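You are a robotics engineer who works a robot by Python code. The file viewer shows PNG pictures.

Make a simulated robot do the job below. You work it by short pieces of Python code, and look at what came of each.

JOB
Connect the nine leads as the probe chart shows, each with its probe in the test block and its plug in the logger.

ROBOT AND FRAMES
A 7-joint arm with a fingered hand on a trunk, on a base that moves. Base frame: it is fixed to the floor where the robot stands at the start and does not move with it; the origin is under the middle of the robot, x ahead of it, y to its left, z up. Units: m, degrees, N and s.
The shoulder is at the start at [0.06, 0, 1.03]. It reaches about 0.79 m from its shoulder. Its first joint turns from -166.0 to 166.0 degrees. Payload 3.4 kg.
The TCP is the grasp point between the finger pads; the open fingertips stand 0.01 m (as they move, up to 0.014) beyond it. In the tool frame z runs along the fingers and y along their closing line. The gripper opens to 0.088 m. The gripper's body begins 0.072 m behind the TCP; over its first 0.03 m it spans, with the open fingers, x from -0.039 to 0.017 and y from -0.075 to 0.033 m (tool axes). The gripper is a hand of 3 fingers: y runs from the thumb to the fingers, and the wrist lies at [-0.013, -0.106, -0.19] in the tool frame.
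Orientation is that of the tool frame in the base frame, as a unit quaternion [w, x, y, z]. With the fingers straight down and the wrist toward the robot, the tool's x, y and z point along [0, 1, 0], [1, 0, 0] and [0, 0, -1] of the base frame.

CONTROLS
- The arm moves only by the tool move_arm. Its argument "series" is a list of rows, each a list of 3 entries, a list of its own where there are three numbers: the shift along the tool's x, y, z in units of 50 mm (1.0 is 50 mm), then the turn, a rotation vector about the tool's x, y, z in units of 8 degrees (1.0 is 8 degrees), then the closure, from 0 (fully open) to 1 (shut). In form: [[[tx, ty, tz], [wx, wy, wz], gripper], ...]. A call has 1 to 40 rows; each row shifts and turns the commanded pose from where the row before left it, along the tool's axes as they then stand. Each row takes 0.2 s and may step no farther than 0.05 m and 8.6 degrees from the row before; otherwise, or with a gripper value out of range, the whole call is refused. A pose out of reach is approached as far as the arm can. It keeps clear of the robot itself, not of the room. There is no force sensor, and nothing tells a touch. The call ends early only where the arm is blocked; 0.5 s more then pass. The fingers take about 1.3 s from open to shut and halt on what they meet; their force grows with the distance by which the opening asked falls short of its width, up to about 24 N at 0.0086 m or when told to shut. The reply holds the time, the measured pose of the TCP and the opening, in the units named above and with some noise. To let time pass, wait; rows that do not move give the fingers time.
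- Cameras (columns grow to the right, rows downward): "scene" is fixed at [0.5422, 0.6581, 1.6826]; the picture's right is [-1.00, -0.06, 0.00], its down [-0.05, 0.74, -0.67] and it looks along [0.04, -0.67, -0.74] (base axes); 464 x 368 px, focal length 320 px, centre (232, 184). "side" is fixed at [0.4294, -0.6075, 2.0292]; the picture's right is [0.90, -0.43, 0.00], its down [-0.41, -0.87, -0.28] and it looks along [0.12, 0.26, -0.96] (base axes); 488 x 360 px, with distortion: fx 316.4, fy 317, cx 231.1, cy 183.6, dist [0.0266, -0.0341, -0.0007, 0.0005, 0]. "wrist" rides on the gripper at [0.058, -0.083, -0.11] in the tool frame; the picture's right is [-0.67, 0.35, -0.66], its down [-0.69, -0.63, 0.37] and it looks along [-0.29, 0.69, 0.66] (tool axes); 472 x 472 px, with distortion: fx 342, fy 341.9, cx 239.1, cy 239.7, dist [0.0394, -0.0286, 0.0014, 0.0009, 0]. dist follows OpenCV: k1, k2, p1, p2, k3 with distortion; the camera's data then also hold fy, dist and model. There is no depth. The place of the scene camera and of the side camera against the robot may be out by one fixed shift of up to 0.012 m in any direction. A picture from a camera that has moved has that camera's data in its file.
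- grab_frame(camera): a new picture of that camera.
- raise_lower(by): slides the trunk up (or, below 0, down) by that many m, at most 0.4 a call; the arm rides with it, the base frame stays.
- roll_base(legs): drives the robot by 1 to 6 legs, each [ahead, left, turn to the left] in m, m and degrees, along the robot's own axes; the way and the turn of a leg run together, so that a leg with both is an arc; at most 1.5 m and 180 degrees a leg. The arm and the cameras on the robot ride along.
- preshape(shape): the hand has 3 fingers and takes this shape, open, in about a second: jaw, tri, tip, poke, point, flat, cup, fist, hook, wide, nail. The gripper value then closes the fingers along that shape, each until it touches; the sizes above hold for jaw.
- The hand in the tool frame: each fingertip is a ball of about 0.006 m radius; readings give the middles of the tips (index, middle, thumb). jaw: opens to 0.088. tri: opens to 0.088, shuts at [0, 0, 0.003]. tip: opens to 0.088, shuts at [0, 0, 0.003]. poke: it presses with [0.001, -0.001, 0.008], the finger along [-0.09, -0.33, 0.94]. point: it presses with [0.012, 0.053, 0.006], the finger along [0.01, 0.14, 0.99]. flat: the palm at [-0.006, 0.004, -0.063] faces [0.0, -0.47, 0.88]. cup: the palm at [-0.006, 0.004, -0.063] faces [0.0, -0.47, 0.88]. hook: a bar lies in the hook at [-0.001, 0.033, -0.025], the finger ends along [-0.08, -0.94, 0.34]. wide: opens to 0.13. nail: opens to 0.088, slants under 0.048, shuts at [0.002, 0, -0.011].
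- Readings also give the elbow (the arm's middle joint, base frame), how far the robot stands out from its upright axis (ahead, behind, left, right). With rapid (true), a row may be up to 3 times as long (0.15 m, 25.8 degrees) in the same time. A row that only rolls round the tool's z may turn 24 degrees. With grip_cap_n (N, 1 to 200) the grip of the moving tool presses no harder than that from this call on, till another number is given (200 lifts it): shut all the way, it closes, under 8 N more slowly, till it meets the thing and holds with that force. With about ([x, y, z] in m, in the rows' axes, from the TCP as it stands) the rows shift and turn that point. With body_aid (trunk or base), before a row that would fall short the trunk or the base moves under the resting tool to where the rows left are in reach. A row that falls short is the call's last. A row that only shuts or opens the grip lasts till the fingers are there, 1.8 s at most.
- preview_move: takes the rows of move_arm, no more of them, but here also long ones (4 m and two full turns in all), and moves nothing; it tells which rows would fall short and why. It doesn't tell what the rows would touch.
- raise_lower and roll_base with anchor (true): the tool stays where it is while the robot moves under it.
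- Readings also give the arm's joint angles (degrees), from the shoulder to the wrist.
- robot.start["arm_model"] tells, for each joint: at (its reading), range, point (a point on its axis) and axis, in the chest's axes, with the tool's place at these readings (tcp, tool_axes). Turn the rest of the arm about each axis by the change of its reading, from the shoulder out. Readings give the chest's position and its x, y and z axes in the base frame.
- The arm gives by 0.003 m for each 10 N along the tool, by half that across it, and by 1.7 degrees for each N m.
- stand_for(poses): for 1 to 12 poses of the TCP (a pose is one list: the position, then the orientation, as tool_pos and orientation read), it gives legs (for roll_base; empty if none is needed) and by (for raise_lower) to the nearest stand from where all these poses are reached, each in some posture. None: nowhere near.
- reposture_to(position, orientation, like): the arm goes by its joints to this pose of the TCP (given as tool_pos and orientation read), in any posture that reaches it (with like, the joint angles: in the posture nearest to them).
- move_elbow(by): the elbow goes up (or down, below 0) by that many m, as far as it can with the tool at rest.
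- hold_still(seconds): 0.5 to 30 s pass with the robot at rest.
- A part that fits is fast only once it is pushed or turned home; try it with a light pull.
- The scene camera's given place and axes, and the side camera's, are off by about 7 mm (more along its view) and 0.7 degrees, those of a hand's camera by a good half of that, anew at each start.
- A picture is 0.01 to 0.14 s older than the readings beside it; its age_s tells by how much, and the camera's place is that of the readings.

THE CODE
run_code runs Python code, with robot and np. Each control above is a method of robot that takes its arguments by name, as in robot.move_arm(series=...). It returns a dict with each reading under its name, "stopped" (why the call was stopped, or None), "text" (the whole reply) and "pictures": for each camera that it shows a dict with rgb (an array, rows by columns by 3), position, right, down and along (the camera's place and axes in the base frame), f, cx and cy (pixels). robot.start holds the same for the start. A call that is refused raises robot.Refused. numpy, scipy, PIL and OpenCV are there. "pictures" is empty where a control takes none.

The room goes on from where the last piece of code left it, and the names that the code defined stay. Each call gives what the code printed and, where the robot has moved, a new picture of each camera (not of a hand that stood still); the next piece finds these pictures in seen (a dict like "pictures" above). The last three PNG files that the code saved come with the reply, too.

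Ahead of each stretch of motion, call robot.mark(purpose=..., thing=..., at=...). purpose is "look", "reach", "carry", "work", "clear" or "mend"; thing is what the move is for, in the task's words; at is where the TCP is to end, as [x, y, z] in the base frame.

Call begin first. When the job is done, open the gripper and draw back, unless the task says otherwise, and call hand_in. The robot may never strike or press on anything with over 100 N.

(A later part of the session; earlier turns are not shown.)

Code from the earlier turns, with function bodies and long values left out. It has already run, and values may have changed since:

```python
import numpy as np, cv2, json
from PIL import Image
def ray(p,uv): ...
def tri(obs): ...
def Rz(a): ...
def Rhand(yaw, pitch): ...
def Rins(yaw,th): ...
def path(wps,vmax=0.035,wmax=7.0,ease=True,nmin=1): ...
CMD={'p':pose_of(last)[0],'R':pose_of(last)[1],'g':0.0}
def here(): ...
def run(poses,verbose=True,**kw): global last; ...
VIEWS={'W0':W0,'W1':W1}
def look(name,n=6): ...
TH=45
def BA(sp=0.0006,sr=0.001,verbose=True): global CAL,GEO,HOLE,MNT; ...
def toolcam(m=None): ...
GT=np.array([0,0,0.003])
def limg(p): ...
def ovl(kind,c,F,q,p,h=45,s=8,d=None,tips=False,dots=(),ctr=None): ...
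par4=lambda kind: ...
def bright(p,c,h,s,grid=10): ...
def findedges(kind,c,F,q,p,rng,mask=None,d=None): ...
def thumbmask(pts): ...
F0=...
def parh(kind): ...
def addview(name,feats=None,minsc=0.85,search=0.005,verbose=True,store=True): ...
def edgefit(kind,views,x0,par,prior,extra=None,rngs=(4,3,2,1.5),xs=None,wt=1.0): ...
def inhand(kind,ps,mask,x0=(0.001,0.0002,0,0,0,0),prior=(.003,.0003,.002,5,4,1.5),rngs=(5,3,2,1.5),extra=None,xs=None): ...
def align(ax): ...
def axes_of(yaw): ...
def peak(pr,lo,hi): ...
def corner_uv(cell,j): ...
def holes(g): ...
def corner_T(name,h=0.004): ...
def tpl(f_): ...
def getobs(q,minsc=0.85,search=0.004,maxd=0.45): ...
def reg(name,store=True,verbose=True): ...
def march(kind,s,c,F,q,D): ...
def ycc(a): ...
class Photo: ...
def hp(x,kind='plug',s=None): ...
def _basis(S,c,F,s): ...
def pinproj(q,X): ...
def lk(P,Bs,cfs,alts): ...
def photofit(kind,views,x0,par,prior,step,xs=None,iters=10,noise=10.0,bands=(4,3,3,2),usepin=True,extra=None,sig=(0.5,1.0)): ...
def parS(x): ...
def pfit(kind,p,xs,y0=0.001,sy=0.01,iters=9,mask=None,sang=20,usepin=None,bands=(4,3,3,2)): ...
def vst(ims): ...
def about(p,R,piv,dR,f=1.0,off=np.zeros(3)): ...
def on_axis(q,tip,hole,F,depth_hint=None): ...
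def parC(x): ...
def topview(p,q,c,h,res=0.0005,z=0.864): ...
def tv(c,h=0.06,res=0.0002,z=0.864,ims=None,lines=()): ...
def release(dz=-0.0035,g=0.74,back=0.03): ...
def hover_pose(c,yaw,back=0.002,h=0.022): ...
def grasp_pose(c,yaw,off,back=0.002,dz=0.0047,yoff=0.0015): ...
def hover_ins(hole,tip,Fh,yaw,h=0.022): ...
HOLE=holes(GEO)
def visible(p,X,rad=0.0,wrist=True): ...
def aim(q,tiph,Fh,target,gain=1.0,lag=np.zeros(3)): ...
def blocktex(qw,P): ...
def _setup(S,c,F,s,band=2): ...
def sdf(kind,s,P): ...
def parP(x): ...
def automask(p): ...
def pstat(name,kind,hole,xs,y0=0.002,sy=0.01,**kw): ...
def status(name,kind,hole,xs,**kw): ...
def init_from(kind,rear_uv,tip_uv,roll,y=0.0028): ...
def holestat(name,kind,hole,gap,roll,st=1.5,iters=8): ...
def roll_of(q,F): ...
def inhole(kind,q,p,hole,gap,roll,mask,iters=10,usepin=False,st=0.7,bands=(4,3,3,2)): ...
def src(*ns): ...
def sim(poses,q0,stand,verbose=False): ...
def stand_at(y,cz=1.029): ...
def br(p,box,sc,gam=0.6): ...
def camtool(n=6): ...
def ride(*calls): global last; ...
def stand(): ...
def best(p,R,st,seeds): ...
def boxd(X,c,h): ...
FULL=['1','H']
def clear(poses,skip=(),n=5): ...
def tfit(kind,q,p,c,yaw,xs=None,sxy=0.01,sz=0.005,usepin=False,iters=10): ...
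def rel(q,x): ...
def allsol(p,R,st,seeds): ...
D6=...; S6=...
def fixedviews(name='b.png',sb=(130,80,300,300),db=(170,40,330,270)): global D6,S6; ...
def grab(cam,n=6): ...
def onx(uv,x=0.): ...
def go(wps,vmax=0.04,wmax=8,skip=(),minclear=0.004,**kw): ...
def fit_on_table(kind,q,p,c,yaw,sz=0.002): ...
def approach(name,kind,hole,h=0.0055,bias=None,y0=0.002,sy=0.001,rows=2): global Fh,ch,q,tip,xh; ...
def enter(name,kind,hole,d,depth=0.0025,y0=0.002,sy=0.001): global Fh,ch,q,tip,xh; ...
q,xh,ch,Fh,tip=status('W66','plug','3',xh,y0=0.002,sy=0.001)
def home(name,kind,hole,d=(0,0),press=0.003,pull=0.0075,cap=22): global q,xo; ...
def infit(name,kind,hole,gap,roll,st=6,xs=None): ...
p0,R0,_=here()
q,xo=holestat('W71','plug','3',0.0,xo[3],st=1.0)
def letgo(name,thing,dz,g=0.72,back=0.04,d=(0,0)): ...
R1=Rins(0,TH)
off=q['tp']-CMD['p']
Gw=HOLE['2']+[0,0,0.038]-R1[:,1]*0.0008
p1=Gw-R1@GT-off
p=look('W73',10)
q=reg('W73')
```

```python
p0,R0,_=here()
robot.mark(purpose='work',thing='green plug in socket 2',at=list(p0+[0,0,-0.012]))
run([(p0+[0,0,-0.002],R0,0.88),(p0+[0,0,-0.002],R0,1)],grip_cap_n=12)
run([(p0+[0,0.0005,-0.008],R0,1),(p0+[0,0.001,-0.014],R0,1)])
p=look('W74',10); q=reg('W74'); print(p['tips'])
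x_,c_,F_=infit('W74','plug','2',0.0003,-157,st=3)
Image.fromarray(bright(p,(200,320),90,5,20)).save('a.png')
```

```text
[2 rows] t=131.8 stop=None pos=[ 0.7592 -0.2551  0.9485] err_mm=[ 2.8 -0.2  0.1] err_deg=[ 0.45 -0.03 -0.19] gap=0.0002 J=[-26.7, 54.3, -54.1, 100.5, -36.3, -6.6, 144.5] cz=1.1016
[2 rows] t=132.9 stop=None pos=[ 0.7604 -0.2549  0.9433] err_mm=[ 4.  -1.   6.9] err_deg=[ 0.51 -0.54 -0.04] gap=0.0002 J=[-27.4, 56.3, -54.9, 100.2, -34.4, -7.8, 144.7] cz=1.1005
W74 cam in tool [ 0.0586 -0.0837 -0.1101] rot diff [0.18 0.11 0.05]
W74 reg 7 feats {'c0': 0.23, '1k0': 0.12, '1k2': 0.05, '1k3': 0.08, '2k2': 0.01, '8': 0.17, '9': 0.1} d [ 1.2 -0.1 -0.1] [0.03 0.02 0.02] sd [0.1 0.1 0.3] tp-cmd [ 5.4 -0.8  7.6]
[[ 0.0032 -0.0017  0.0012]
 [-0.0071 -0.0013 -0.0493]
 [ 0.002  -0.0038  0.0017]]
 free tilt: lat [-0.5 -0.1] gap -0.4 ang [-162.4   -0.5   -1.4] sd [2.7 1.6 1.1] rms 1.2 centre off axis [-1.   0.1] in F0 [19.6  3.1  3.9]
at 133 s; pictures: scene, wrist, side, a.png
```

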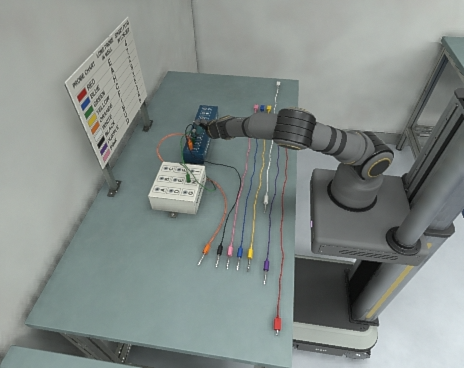

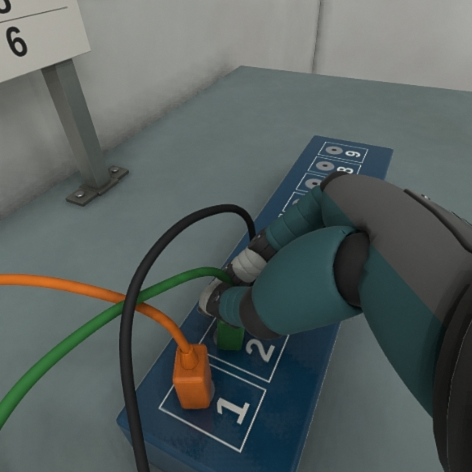

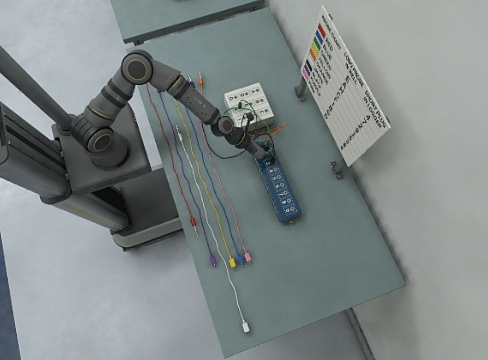

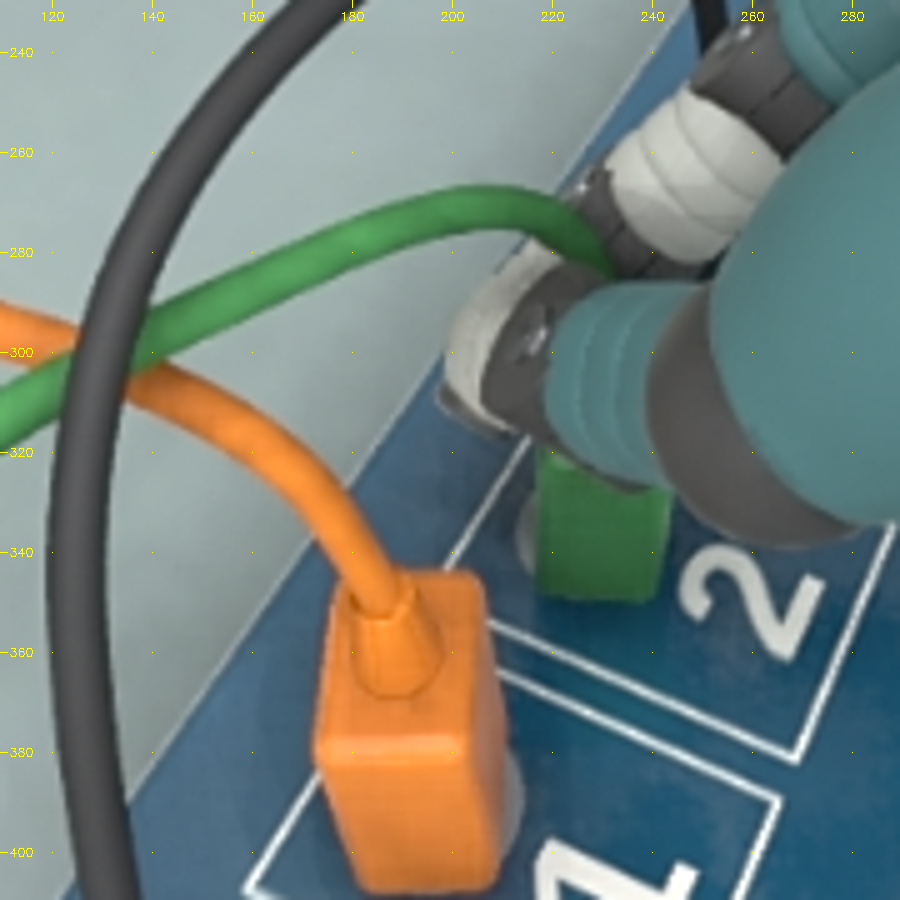

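```python
p0,R0,_=here(); p1=p0+[-0.001,-0.001,0.012]; pb=p1+[-0.035,0,0.02]
robot.mark(purpose='clear',thing='green plug in socket 2',at=list(pb))
run([(p0+[0,0,0.007],R0,1),(p1,R0,1),(p1,R0,0.79)]+path([(p1,R0,0.79),(pb,R0,0.79)],vmax=0.025))
p=look('W75',12); q=reg('W75')
for h in '123': infit('W75','plug',h,0.0,-157,st=3)
Image.fromarray(bright(p,(170,340),105,5,20)).save('a.png')
fixedviews()
Image.fromarray(tv((0.58,0.17),0.12,0.0003,0.866,(S6,D6))).save('c.png')
```

```text
[6 rows] t=135.2 stop=None pos=[ 0.7243 -0.2555  0.966 ] err_mm=[ 3.9 -0.6 -2.4] err_deg=[ 0.45 -0.03 -0.19] gap=0.0186 J=[-32.4, 50.0, -60.5, 109.9, -38.0, -10.8, 144.2] cz=1.0997
W75 cam in tool [ 0.0573 -0.0825 -0.1107] rot diff [-0.06  0.06  0.  ]
W75 reg 10 feats {} d [ 2.1 -0.9  0.9] [-0.01 -0.02  0.01] sd [0.2 0.1 0.3] tp-cmd [ 4.7 -1.9 -1.7]
 free tilt: lat [-0.8  0.6] gap 1.8 ang [-158.5   -0.6    0.2] sd [0.3 0.2 0.2] rms 1.37 centre off axis [-0.7  0.8] in F0 [ 40.5 -31.4 -36.1]
 free tilt: lat [-0.3  0.2] gap 0.7 ang [-161.5   -0.1   -0.4] sd [0.7 0.6 0.6] rms 1.23 centre off axis [-0.5  0.3] in F0 [ 41.3   1.  -33.5]
 free tilt: lat [-0.1  0.3] gap 2.5 ang [-152.4   -1.5   -1.5] sd [0.7 0.6 0.4] rms 1.2 centre off axis [-0.7  0.9] in F0 [ 39.3  32.2 -30.5]
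at 135 s; pictures: scene, wrist, side, a.png, b.png, c.png
```

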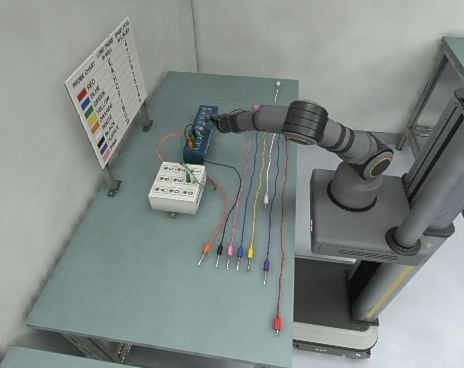

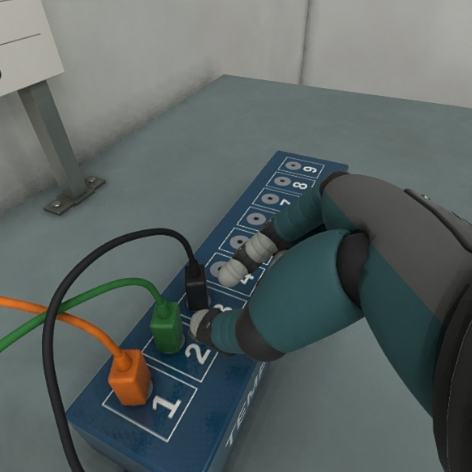

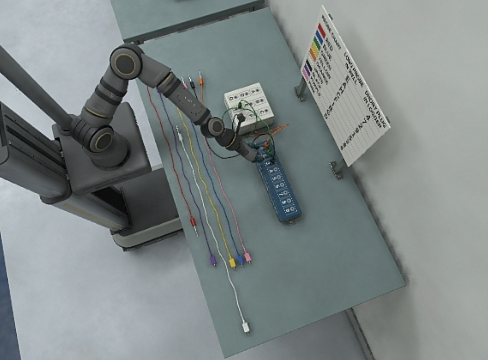

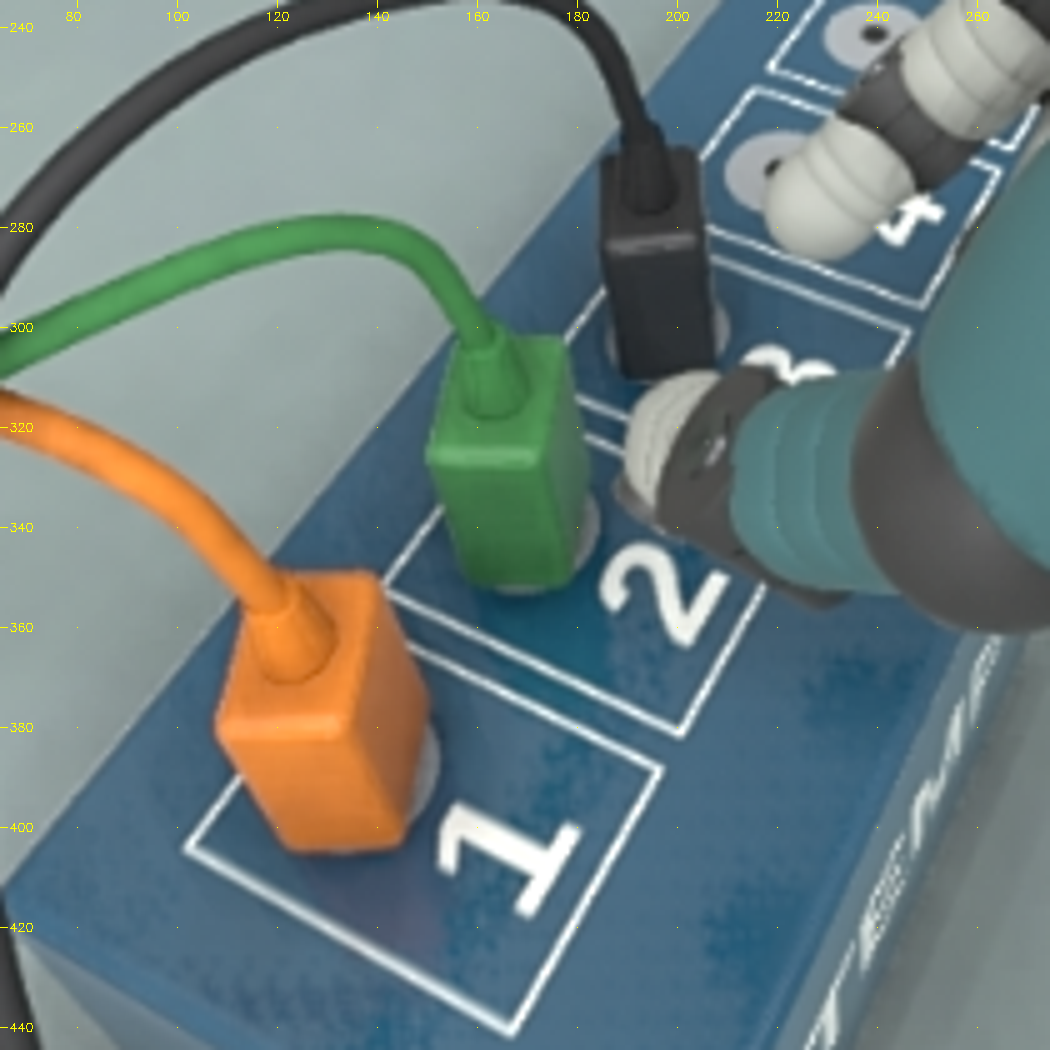

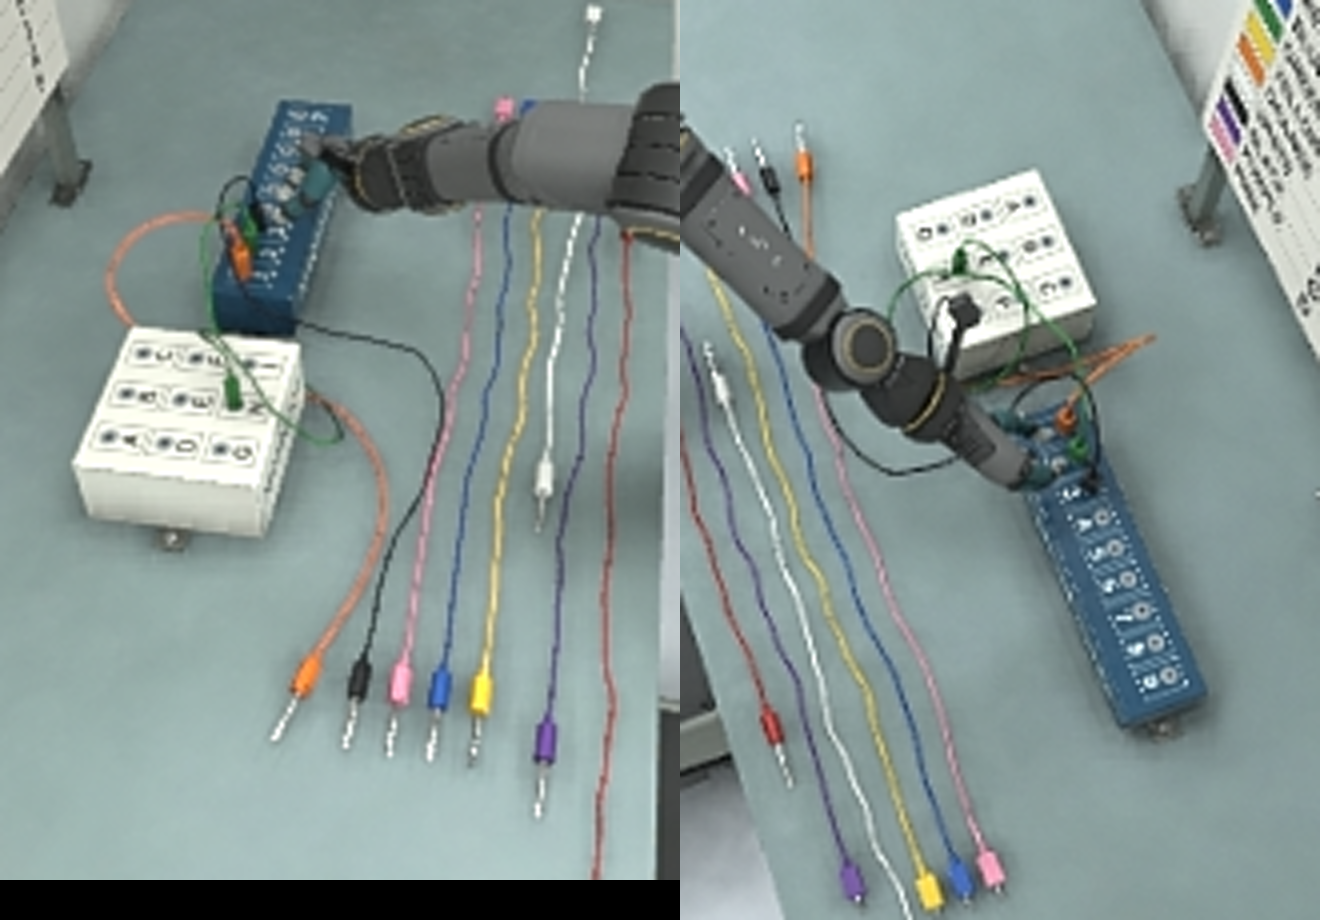

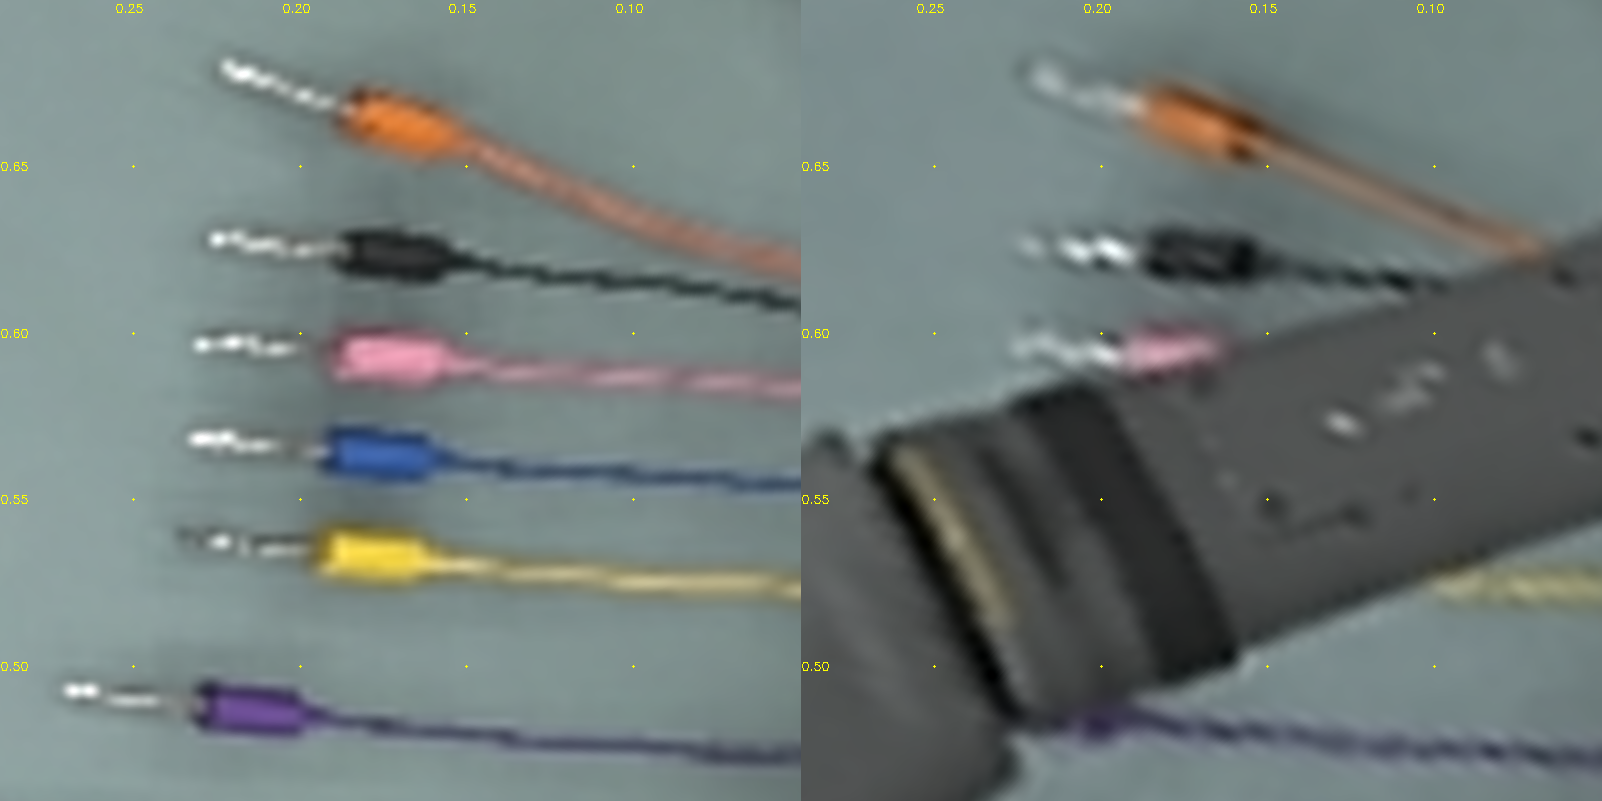

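```python
from scipy.interpolate import splprep,splev
def dense(P,n=300):
    P=np.array(P,float); t,_=splprep(P.T,s=0,k=min(3,len(P)-1)); return np.array(splev(np.linspace(0,1,n),t)).T
def match3d(qa,A,qb,B):
    B=dense(B); rb=ray(qb,B); out=[]
    for a in A:
        d=ray(qa,a)[0]; n=np.cross(d,rb); e=(n@(qb['position']-qa['position']))/np.linalg.norm(n,axis=1)
        k=[i for i in range(len(e)-1) if e[i]*e[i+1]<=0] or [int(np.abs(e).argmin())]
        out.append([tri([(qa,np.array(a)),(qb,B[i])])[0].round(3).tolist() for i in k])
    return out
sc=lambda P,o=(130,80):[((x+.5)/4-.5+o[0],(y+.5)/4-.5+o[1]) for x,y in P]
sd=lambda P,o=(170,40):[((x-680+.5)/4-.5+o[0],(y+.5)/4-.5+o[1]) for x,y in P]
A=sc([(212,225),(206,270),(213,320),(235,365),(265,405),(300,430),(335,443)])
B=sd([(1082,420),(1080,385),(1070,350),(1050,320),(1025,300),(995,282),(965,272),(930,273),(905,285),(890,315),(895,350),(915,375)])
for r_ in match3d(CAL['S'],A,CAL['D'],B): print(r_)
B=sd([(962,255),(967,243),(985,243),(1010,265),(1025,295),(1028,330),(1015,365),(995,382)])
for r_ in match3d(CAL['W44'],[(158,280),(145,255),(128,238),(135,231),(160,232),(185,237)],CAL['D'],B): print('H',r_)
print(HOLE['C'],HOLE['F'],HOLE['I'],HOLE['E'])
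```

```text
[[0.779, -0.202, 0.984], [0.771, -0.169, 1.011]]
[[0.791, -0.201, 0.932], [0.775, -0.142, 0.985]]
[[0.764, -0.101, 0.966]]
[[0.742, -0.062, 0.954]]
[[0.715, -0.037, 0.935]]
[[0.687, -0.028, 0.915]]
[[0.662, -0.048, 0.878], [0.666, -0.076, 0.846]]
H [[0.743, -0.043, 0.97], [0.776, -0.122, 0.879]]
H [[0.747, -0.048, 0.983], [0.779, -0.118, 0.912]]
H [[0.757, -0.056, 0.987], [0.781, -0.104, 0.943]]
H [[0.753, -0.056, 0.992], [0.779, -0.112, 0.942]]
H [[0.74, -0.053, 0.993], [0.769, -0.133, 0.923]]
H [[0.753, -0.146, 0.907]]
[ 0.8284 -0.0977  0.9283] [ 0.7825 -0.0935  0.9283] [ 0.7366 -0.0893  0.9283] [ 0.7869 -0.0456  0.9283]
at 135 s; pictures: none, as the robot has not moved
```

```python
c=np.array([0.533,0.178]); yaw=85
OFF=np.array([0.002,-0.002,-0.001])
ph,Rh=hover_pose(c,yaw,h=0.017)
robot.mark(purpose='reach',thing='yellow probe',at=list(ph))
go([(np.array([0.625,-0.17,1.02]),Rhand(-22,55),0.79),(np.array([0.55,0.04,0.99]),Rhand(-65,95),0.79),(ph+[-0.002,-0.03,0.03],Rhand(-90,128),0.79),(ph,Rh,0.79)])
p=look('W76',10); q=reg('W76')
xy,a=fit_on_table('probe',q,p,c,yaw); rel(q,xy)
xb,b=fit_on_table('probe',q,p,[0.5635,0.1755],yaw); rel(q,xb)
Image.fromarray(vst([a,b])).save('a.png'); print(p['tips'])
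```

```text
clear mm: [(18, 'tcp', 'table', 18), (28, 'thumb2', 'table', 18), (35, 'cam', 'table', 18), (37, 'index', 'table', 18), (42, 'thumb', 'table', 18)]
[19 rows] t=139.5 stop=None pos=[0.532  0.1708 0.886 ] err_mm=[ 1.7 -1.1  0.4] err_deg=[ 0.04  0.17 -0.28] gap=0.0186 J=[-35.9, 48.0, -30.2, 102.7, 59.6, 91.5, 138.7] cz=1.0992
W76 cam in tool [ 0.06   -0.0847 -0.1104] rot diff [0.05 0.17 0.01]
W76 no features; tp-cmd [ 3.  -3.  -0.4]
edge [ 0.5302  0.1823  0.8654 85.1384] 0.17 83  photo [ 0.5302  0.1823  0.8655 84.6944] sd [0.0003 0.0004 0.0002 0.1529] rms 1.61
centre in F0 [ 10.9   4.2 -17.7]
edge [ 0.5597  0.1799  0.8653 84.8974] 0.27 120  photo [ 0.5601  0.1787  0.8659 85.3057] sd [0.0002 0.0004 0.0002 0.1291] rms 1.28
centre in F0 [ 10.  -25.9 -17.1]
[[-0.0005  0.0143  0.0032]
 [-0.0073 -0.0032 -0.0397]
 [ 0.     -0.0162  0.0021]]
at 140 s; pictures: scene, wrist, side, a.png
```

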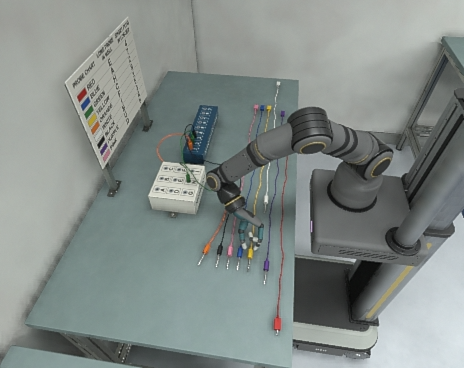

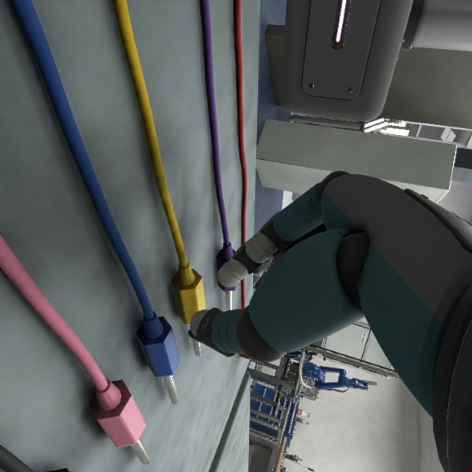

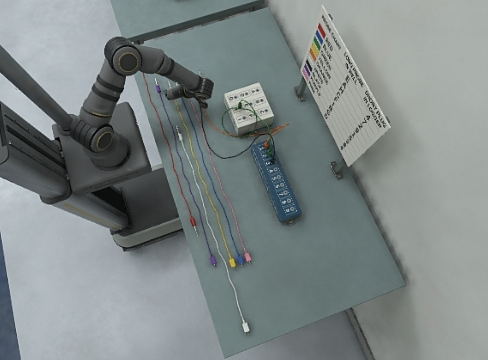

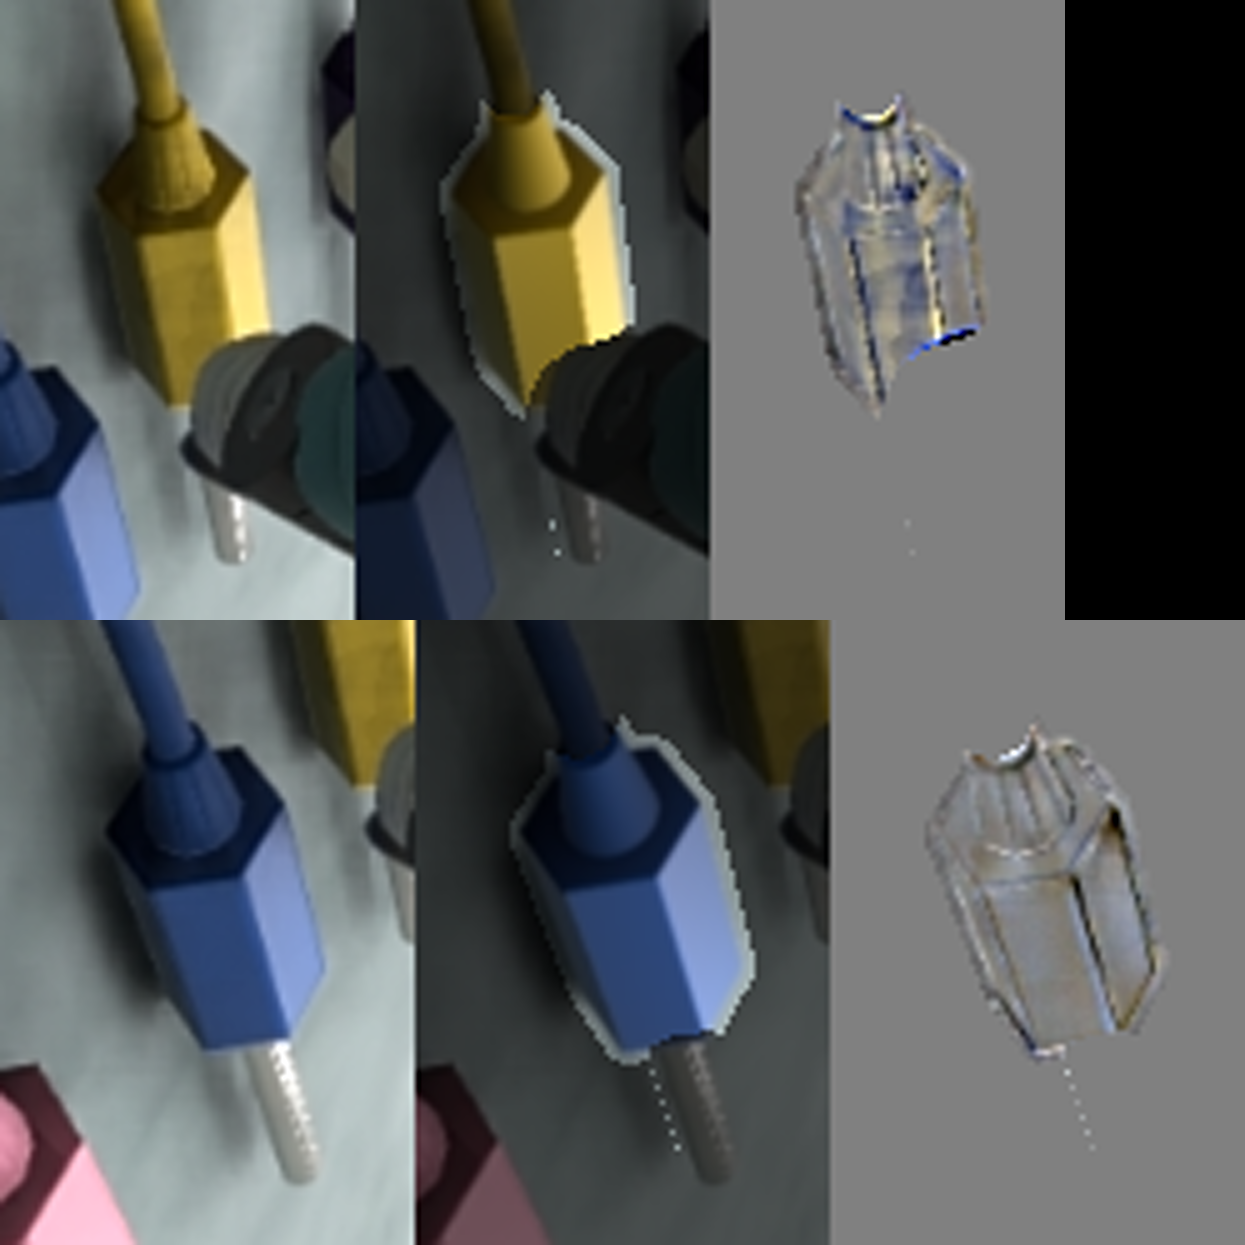

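```python
def step_rel(dx,dy,dz,g=None,split=True):
    p0,R0,g0=here(); g=g0 if g is None else g; F=R0@F0
    d=F[:,0]*dx+F[:,1]*dy; d[2]=0
    run(([(p0+d*0.9+[0,0,dz*0.35],R0,g)] if split else [])+[(p0+d+[0,0,dz],R0,g)])
def refit(name,kind,xs,prevname,pc):
    global p,q
    p=look(name,10); q=reg(name,verbose=False); d=q['tp']-CAL[prevname]['tp']-(CMD['p']-pc); print(' lag change',(d*1000).round(1)); o=[];ims=[]
    for x in xs:
        m=automask(p); x0=x+np.r_[d*[1,1,0.5],0]
        xe,sd,e,n=edgefit(kind,[(q,p,m)],x0,par4(kind),[.002,.002,.0015,3],rngs=(5,4,3,2,1.5))
        x2,a=tfit(kind,q,p,x0[:2],x[3],xs=xe,sxy=0.002,sz=0.002); rel(q,x2); o.append(x2); ims.append(a)
    Image.fromarray(vst(ims+[bright(p,(210,320),70,5)])).save('a.png'); return o
pc=CMD['p'].copy()
step_rel(0.0087,0.0052,-0.0115)
xy,xb=refit('W77','probe',[xy,xb],'W76',pc)
```

```text
[2 rows] t=140.5 stop=None pos=[0.5301 0.1807 0.8749] err_mm=[ 4.2 -0.3  0.8] err_deg=[ 0.15  0.12 -0.39] gap=0.0186 J=[-36.5, 49.3, -28.9, 102.8, 60.9, 89.8, 138.6] cz=1.0992
W77 cam in tool [ 0.0594 -0.0833 -0.1102] rot diff [ 0.21  0.09 -0.07]
 lag change [0.8 1.2 0.5]
photo [ 0.5291  0.1837  0.8648 84.7917] sd [0.0004 0.0006 0.0002 0.2971] rms 1.45
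centre in F0 [ 2.2  1.  -7.2]
photo [ 0.5602  0.1782  0.8662 85.0948] sd [0.0001 0.0004 0.0001 0.1235] rms 1.33
centre in F0 [ -0.5 -30.5  -5.8]
at 141 s; pictures: scene, wrist, side
```

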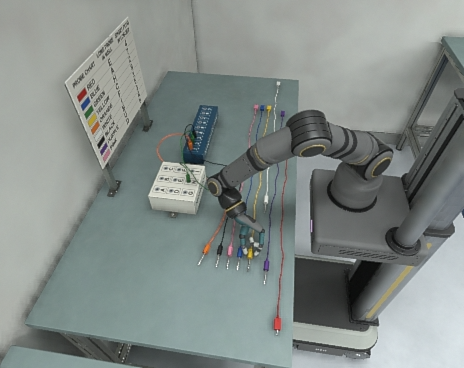

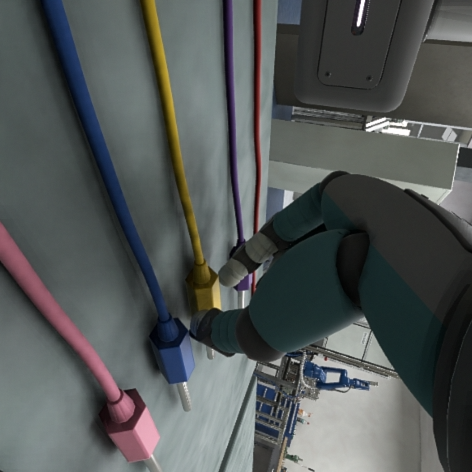

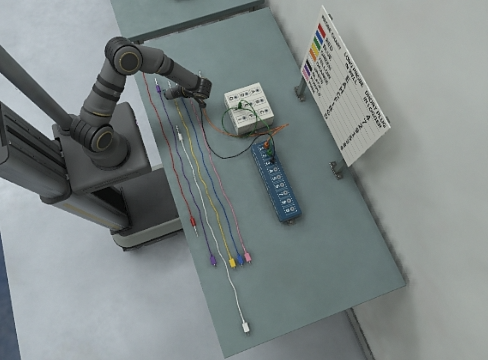

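```python
step_rel(-0.0008,0.0008,-0.0081,split=False)
def close_lift(name,kind,thing,at,cap,xs,up=0.001,back=None):
    global p,q,xh,ch,Fh,tip
    p0,R0,g=here(); F=R0@F0; b=-F[:,0] if back is None else np.array(back)
    run([(p0+[0,0,up],R0,min(0.88,g+0.06)),(p0+[0,0,up],R0,1.0)],grip_cap_n=cap)
    robot.mark(purpose='carry',thing=thing,at=list(at))
    run([(p0+[0,0,0.009],R0,1),(p0+b*0.004+[0,0,0.024],R0,1),(p0+b*0.012+[0,0,0.042],R0,1)])
    p=look(name,10); q=reg(name,verbose=False)
    best=None
    for x0 in xs:
        r_=pfit(kind,p,np.array(x0,float),y0=0.0023)
        e=float(np.sqrt(np.mean(r_[4].resid(r_[4].basis(*hp(r_[0],kind)))**2)))
        if best is None or e<best[0]: best=(e,r_)
    xh,ch,Fh,tip,P=best[1]
    Image.fromarray(vst([P.picture(*hp(xh,kind),5),ovl(kind,ch,Fh,toolcam(),p,60,6)])).save('a.png')
close_lift('W78','probe','yellow probe',HOLE['C']+[0,0,0.018],12,[[0.002,0.0025,-0.0005,r_,0,0] for r_ in(0,20,-20)])
```

```text
[1 rows] t=141.1 stop=None pos=[0.5284 0.179  0.8684] err_mm=[ 3.4 -1.3  2.4] err_deg=[ 0.22  0.19 -0.36] gap=0.0186 J=[-36.0, 50.5, -28.5, 102.4, 61.3, 89.5, 137.8] cz=1.0994
[2 rows] t=142.5 stop=None pos=[0.5277 0.1785 0.8695] err_mm=[ 2.7 -1.8  2.5] err_deg=[ 0.3   0.26 -0.32] gap=0.0163 J=[-36.0, 50.4, -28.5, 102.4, 61.2, 89.6, 137.9] cz=1.0992
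[3 rows] t=143.7 stop=None pos=[0.5265 0.1677 0.9084] err_mm=[ 2.5 -0.6  0.4] err_deg=[ 0.04  0.17 -0.28] gap=0.0104 J=[-36.5, 43.3, -30.9, 105.4, 57.6, 92.1, 140.2] cz=1.0992
W78 cam in tool [ 0.06   -0.0847 -0.1115] rot diff [ 0.01  0.11 -0.05]
mm [ 1.5  1.8 -0.7] deg [10.  -1.6 -0.7] sd [0.4 0.3 0.2] [0.5 0.1 0.2] rms 1.73 tip [55.4  1.   0.7]
mm [ 0.8  1.4 -0.5] deg [12.3 -1.4 -0.7] sd [0.4 0.3 0.2] [0.4 0.1 0.2] rms 1.68 tip [54.7  0.6  0.8]
mm [-0.5  0.3  0. ] deg [-44.3  -0.9  -1.1] sd [0.5 0.3 0.2] [0.7 0.1 0.2] rms 1.77 tip [53.4 -0.3  1.1]
at 144 s; pictures: scene, wrist, side, a.png
```

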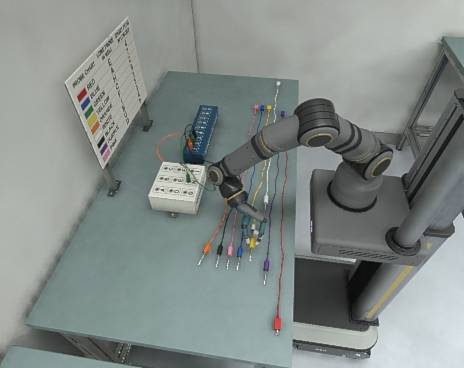

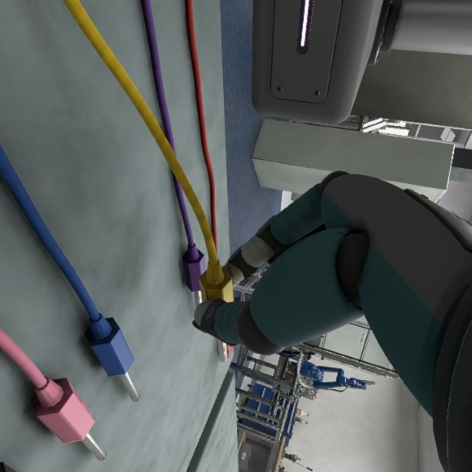

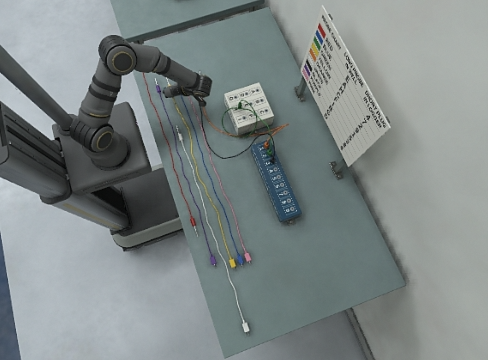

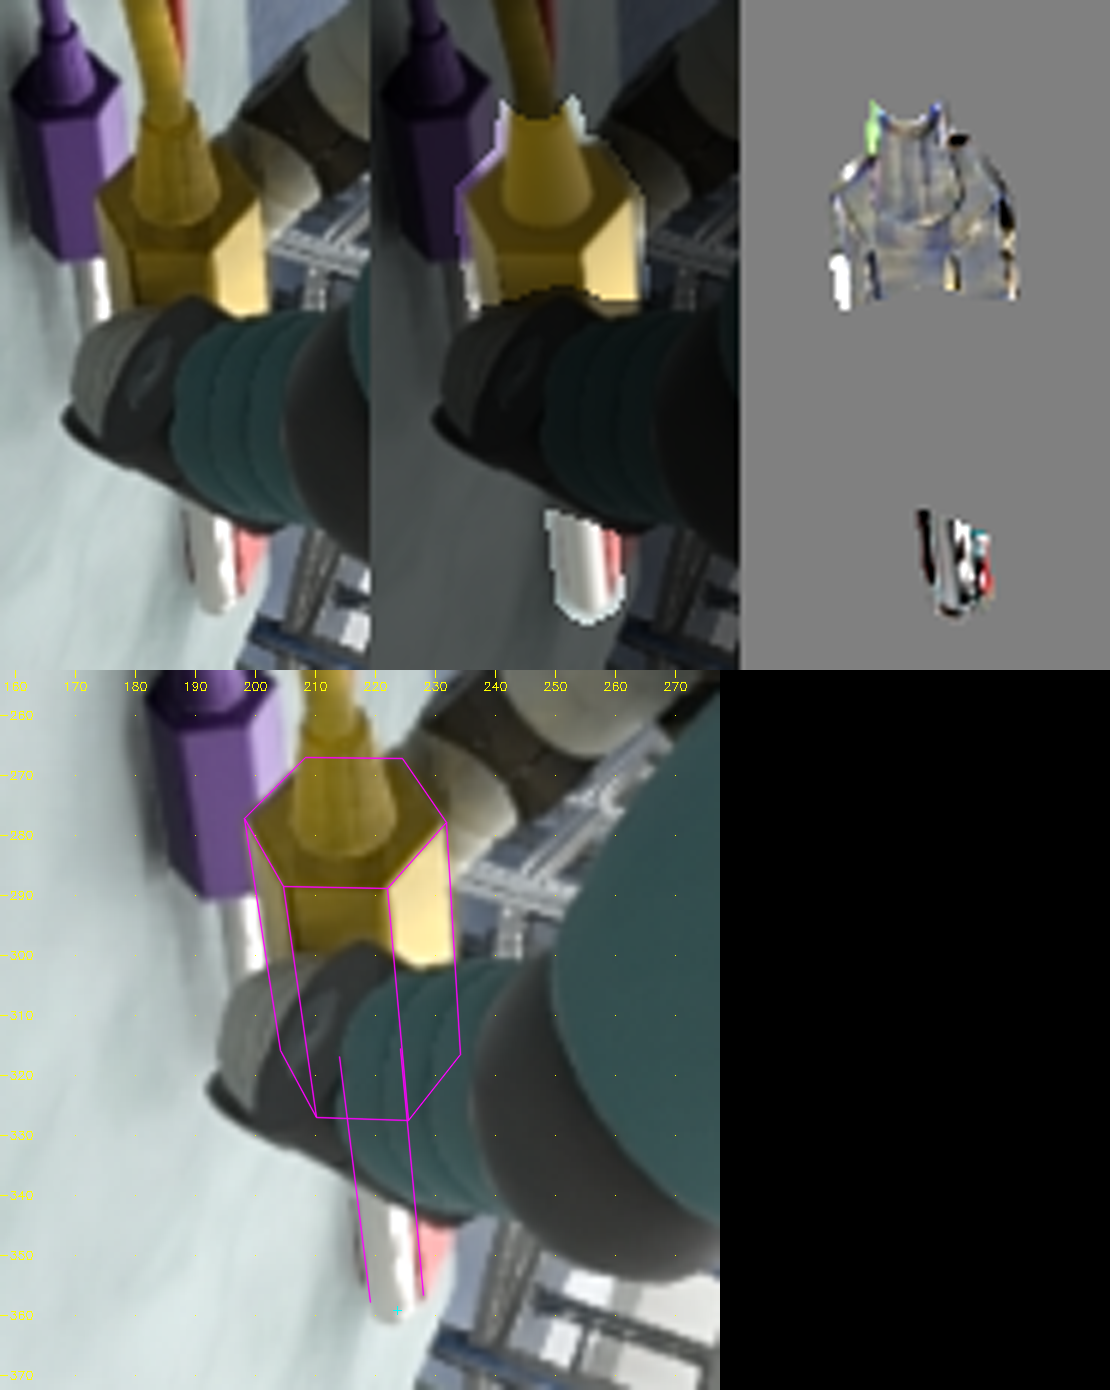

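```python
OFF=np.array([0.003,-0.001,-0.001])
xh=np.r_[0.002,0.0023,-0.0007,xh[3:]]; ch,Fh,s_=hp(xh,'probe'); tip=ch+Fh[:,0]*(s_['L']/2+s_['pin'])
pi,Ri=hover_ins('C',tip,Fh,0,h=0.022)
go([(np.array([0.54,0.07,0.99]),Rhand(-80,95),1),(np.array([0.585,-0.08,1.06]),Rhand(-45,55),1),(np.array([0.70,-0.15,1.085]),Rhand(-15,46),1),(np.array([0.805,-0.112,1.06]),Rhand(-2,45),1),(pi,Ri,1)],vmax=0.035,wmax=7.5)
q,xh,ch,Fh,tip=status('W79','probe','C',xh,y0=0.0023,sy=0.001)
fixedviews()
```

```text
clear mm: [(48, 'tcp', 'table', 0), (50, 'palm', 'H', 22), (59, 'thumb2', 'table', 0), (61, 'thumb', 'H', 22), (69, 'index', 'table', 0)]
[23 rows] t=148.9 stop=None pos=[ 0.829  -0.0951  1.007 ] err_mm=[ 6.6 -0.8 -2.3] err_deg=[ 0.15  0.46 -0.16] gap=0.0103 J=[-40.7, 49.1, -47.8, 87.6, -31.9, 21.8, 143.7] cz=1.1001
W79 cam in tool [ 0.0569 -0.0821 -0.1101] rot diff [ 0.01 -0.03 -0.03]
 tp-cmd [ 7.  -1.7 -2.7]
mm [ 2.7  3.1 -1.2] deg [20.7 -3.2 -2.7] sd [0.5 0.4 0.2] [0.6 0.1 0.2] rms 1.52 tip [56.5  0.1  1.3]
  W79 tip-hole [ 2.8  0.8 19.6] axis [-0.031  0.042 -0.999] sight line meets top at [ 7.9 -9.1] thumb (array([ 1, -5]), 0.94)
at 149 s; pictures: scene, wrist, side, a.png, b.png
```

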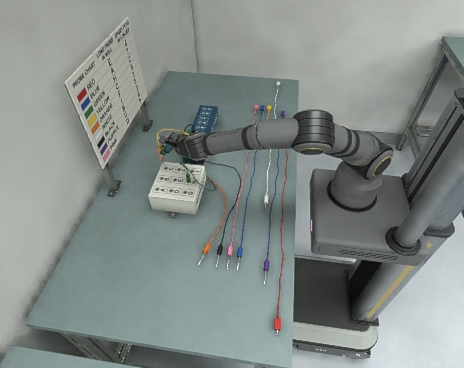

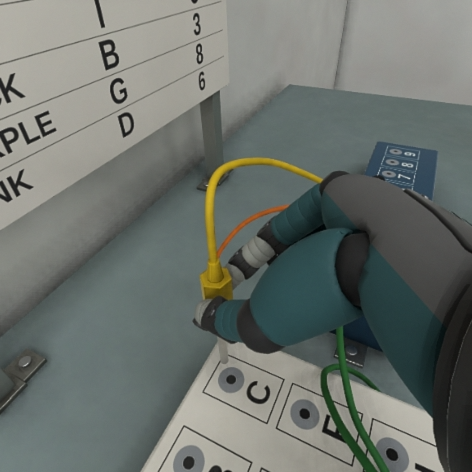

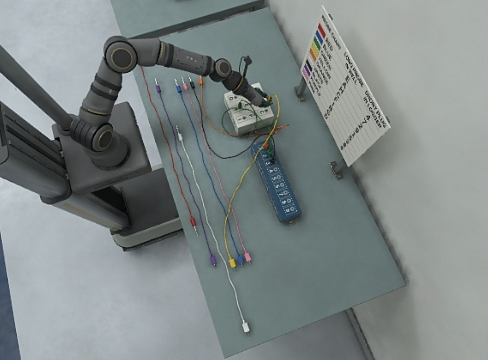

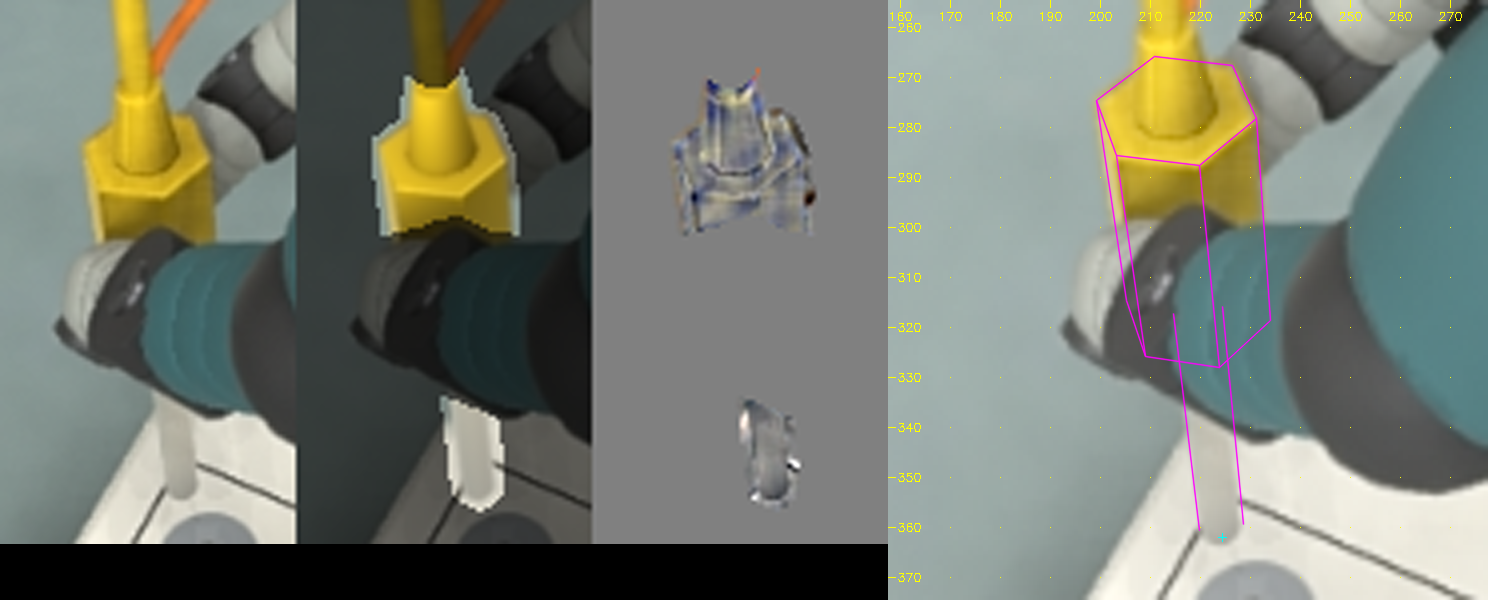

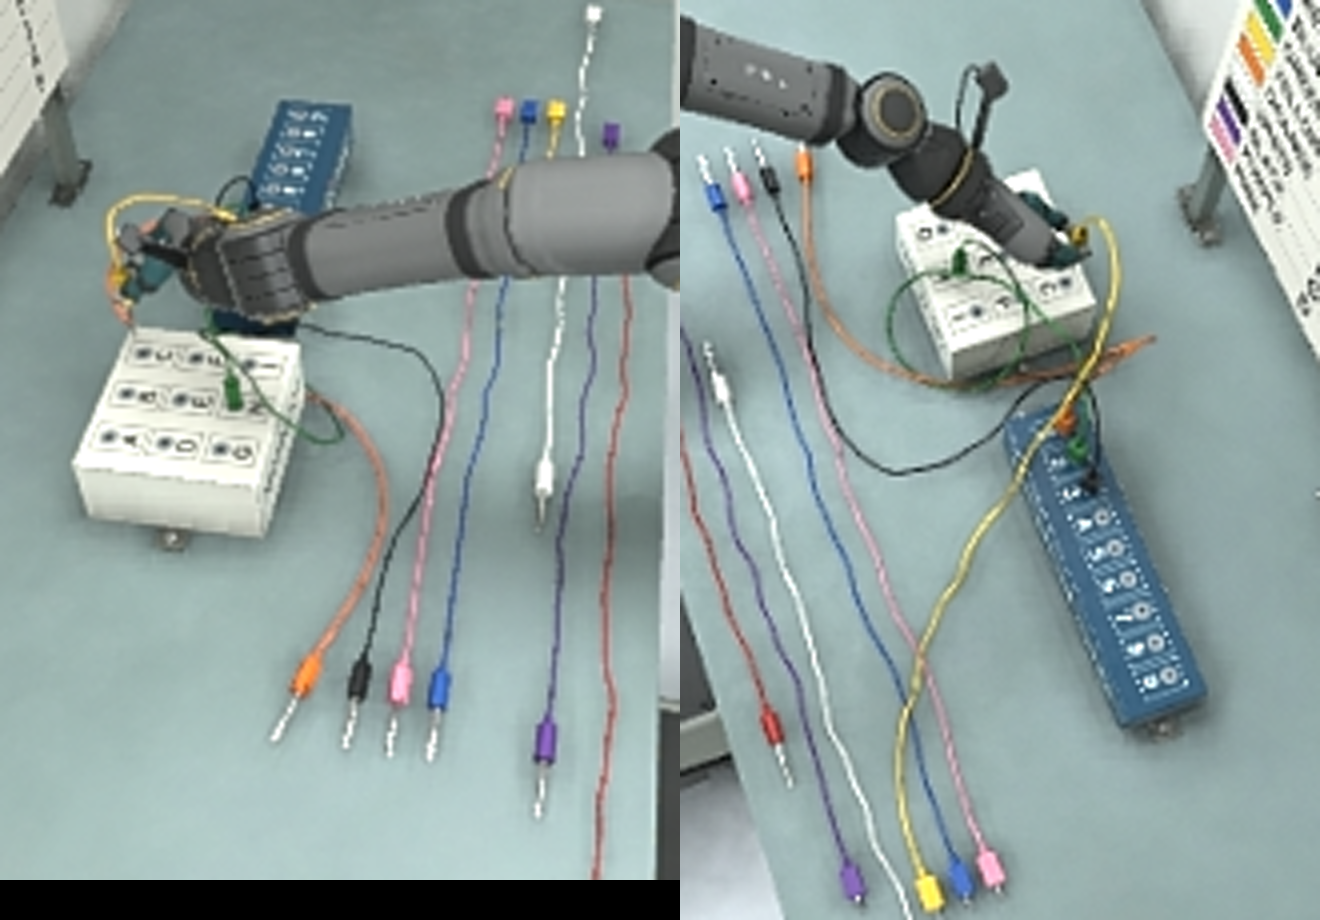

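```python
def pbias(yaw): return Rz(yaw)@np.array([-0.00065,0.00085,0])
xh,ch,Fh,tip,P=pstat('W79','probe','C',xh,0.0026,0.0003)
approach('W80','probe','C',h=0.0062,bias=pbias(0)+[-0.0003,0,0],y0=0.0026,sy=0.0003)
```

```text
mm [ 2.3  2.8 -1.1] deg [20.9 -3.2 -2.6] sd [0.3 0.2 0.1] [0.6 0.1 0.1] rms 1.52 tip [56.1 -0.2  1.4]
  W79 tip-hole [ 2.7  1.  20.1] axis [-0.03   0.041 -0.999] sight line meets top at [ 7.9 -9.1] thumb (array([ 1, -5]), 0.94)
[2 rows] t=149.8 stop=None pos=[ 0.8197 -0.0936  0.9936] err_mm=[ 2.7 -1.5 -1.7] err_deg=[ 0.19  0.31 -0.01] gap=0.0105 J=[-46.5, 53.6, -54.0, 91.7, -33.1, 17.5, 150.7] cz=1.1001
W80 cam in tool [ 0.0573 -0.081  -0.1083] rot diff [-0.17  0.06  0.23]
 tp-cmd [ 4.5 -2.4 -1.6]
mm [ 2.2  2.6 -1. ] deg [21.6 -3.6 -2.7] sd [0.3 0.2 0.1] [0.6 0.1 0.1] rms 1.57 tip [56.  -0.5  1.8]
  W80 tip-hole [-3.7  0.9  7.4] axis [-0.003  0.009 -1.   ] sight line meets top at [-1.5 -3.2] thumb (array([ 0, -3]), 0.93)
at 150 s; pictures: scene, wrist, side, a.png
```

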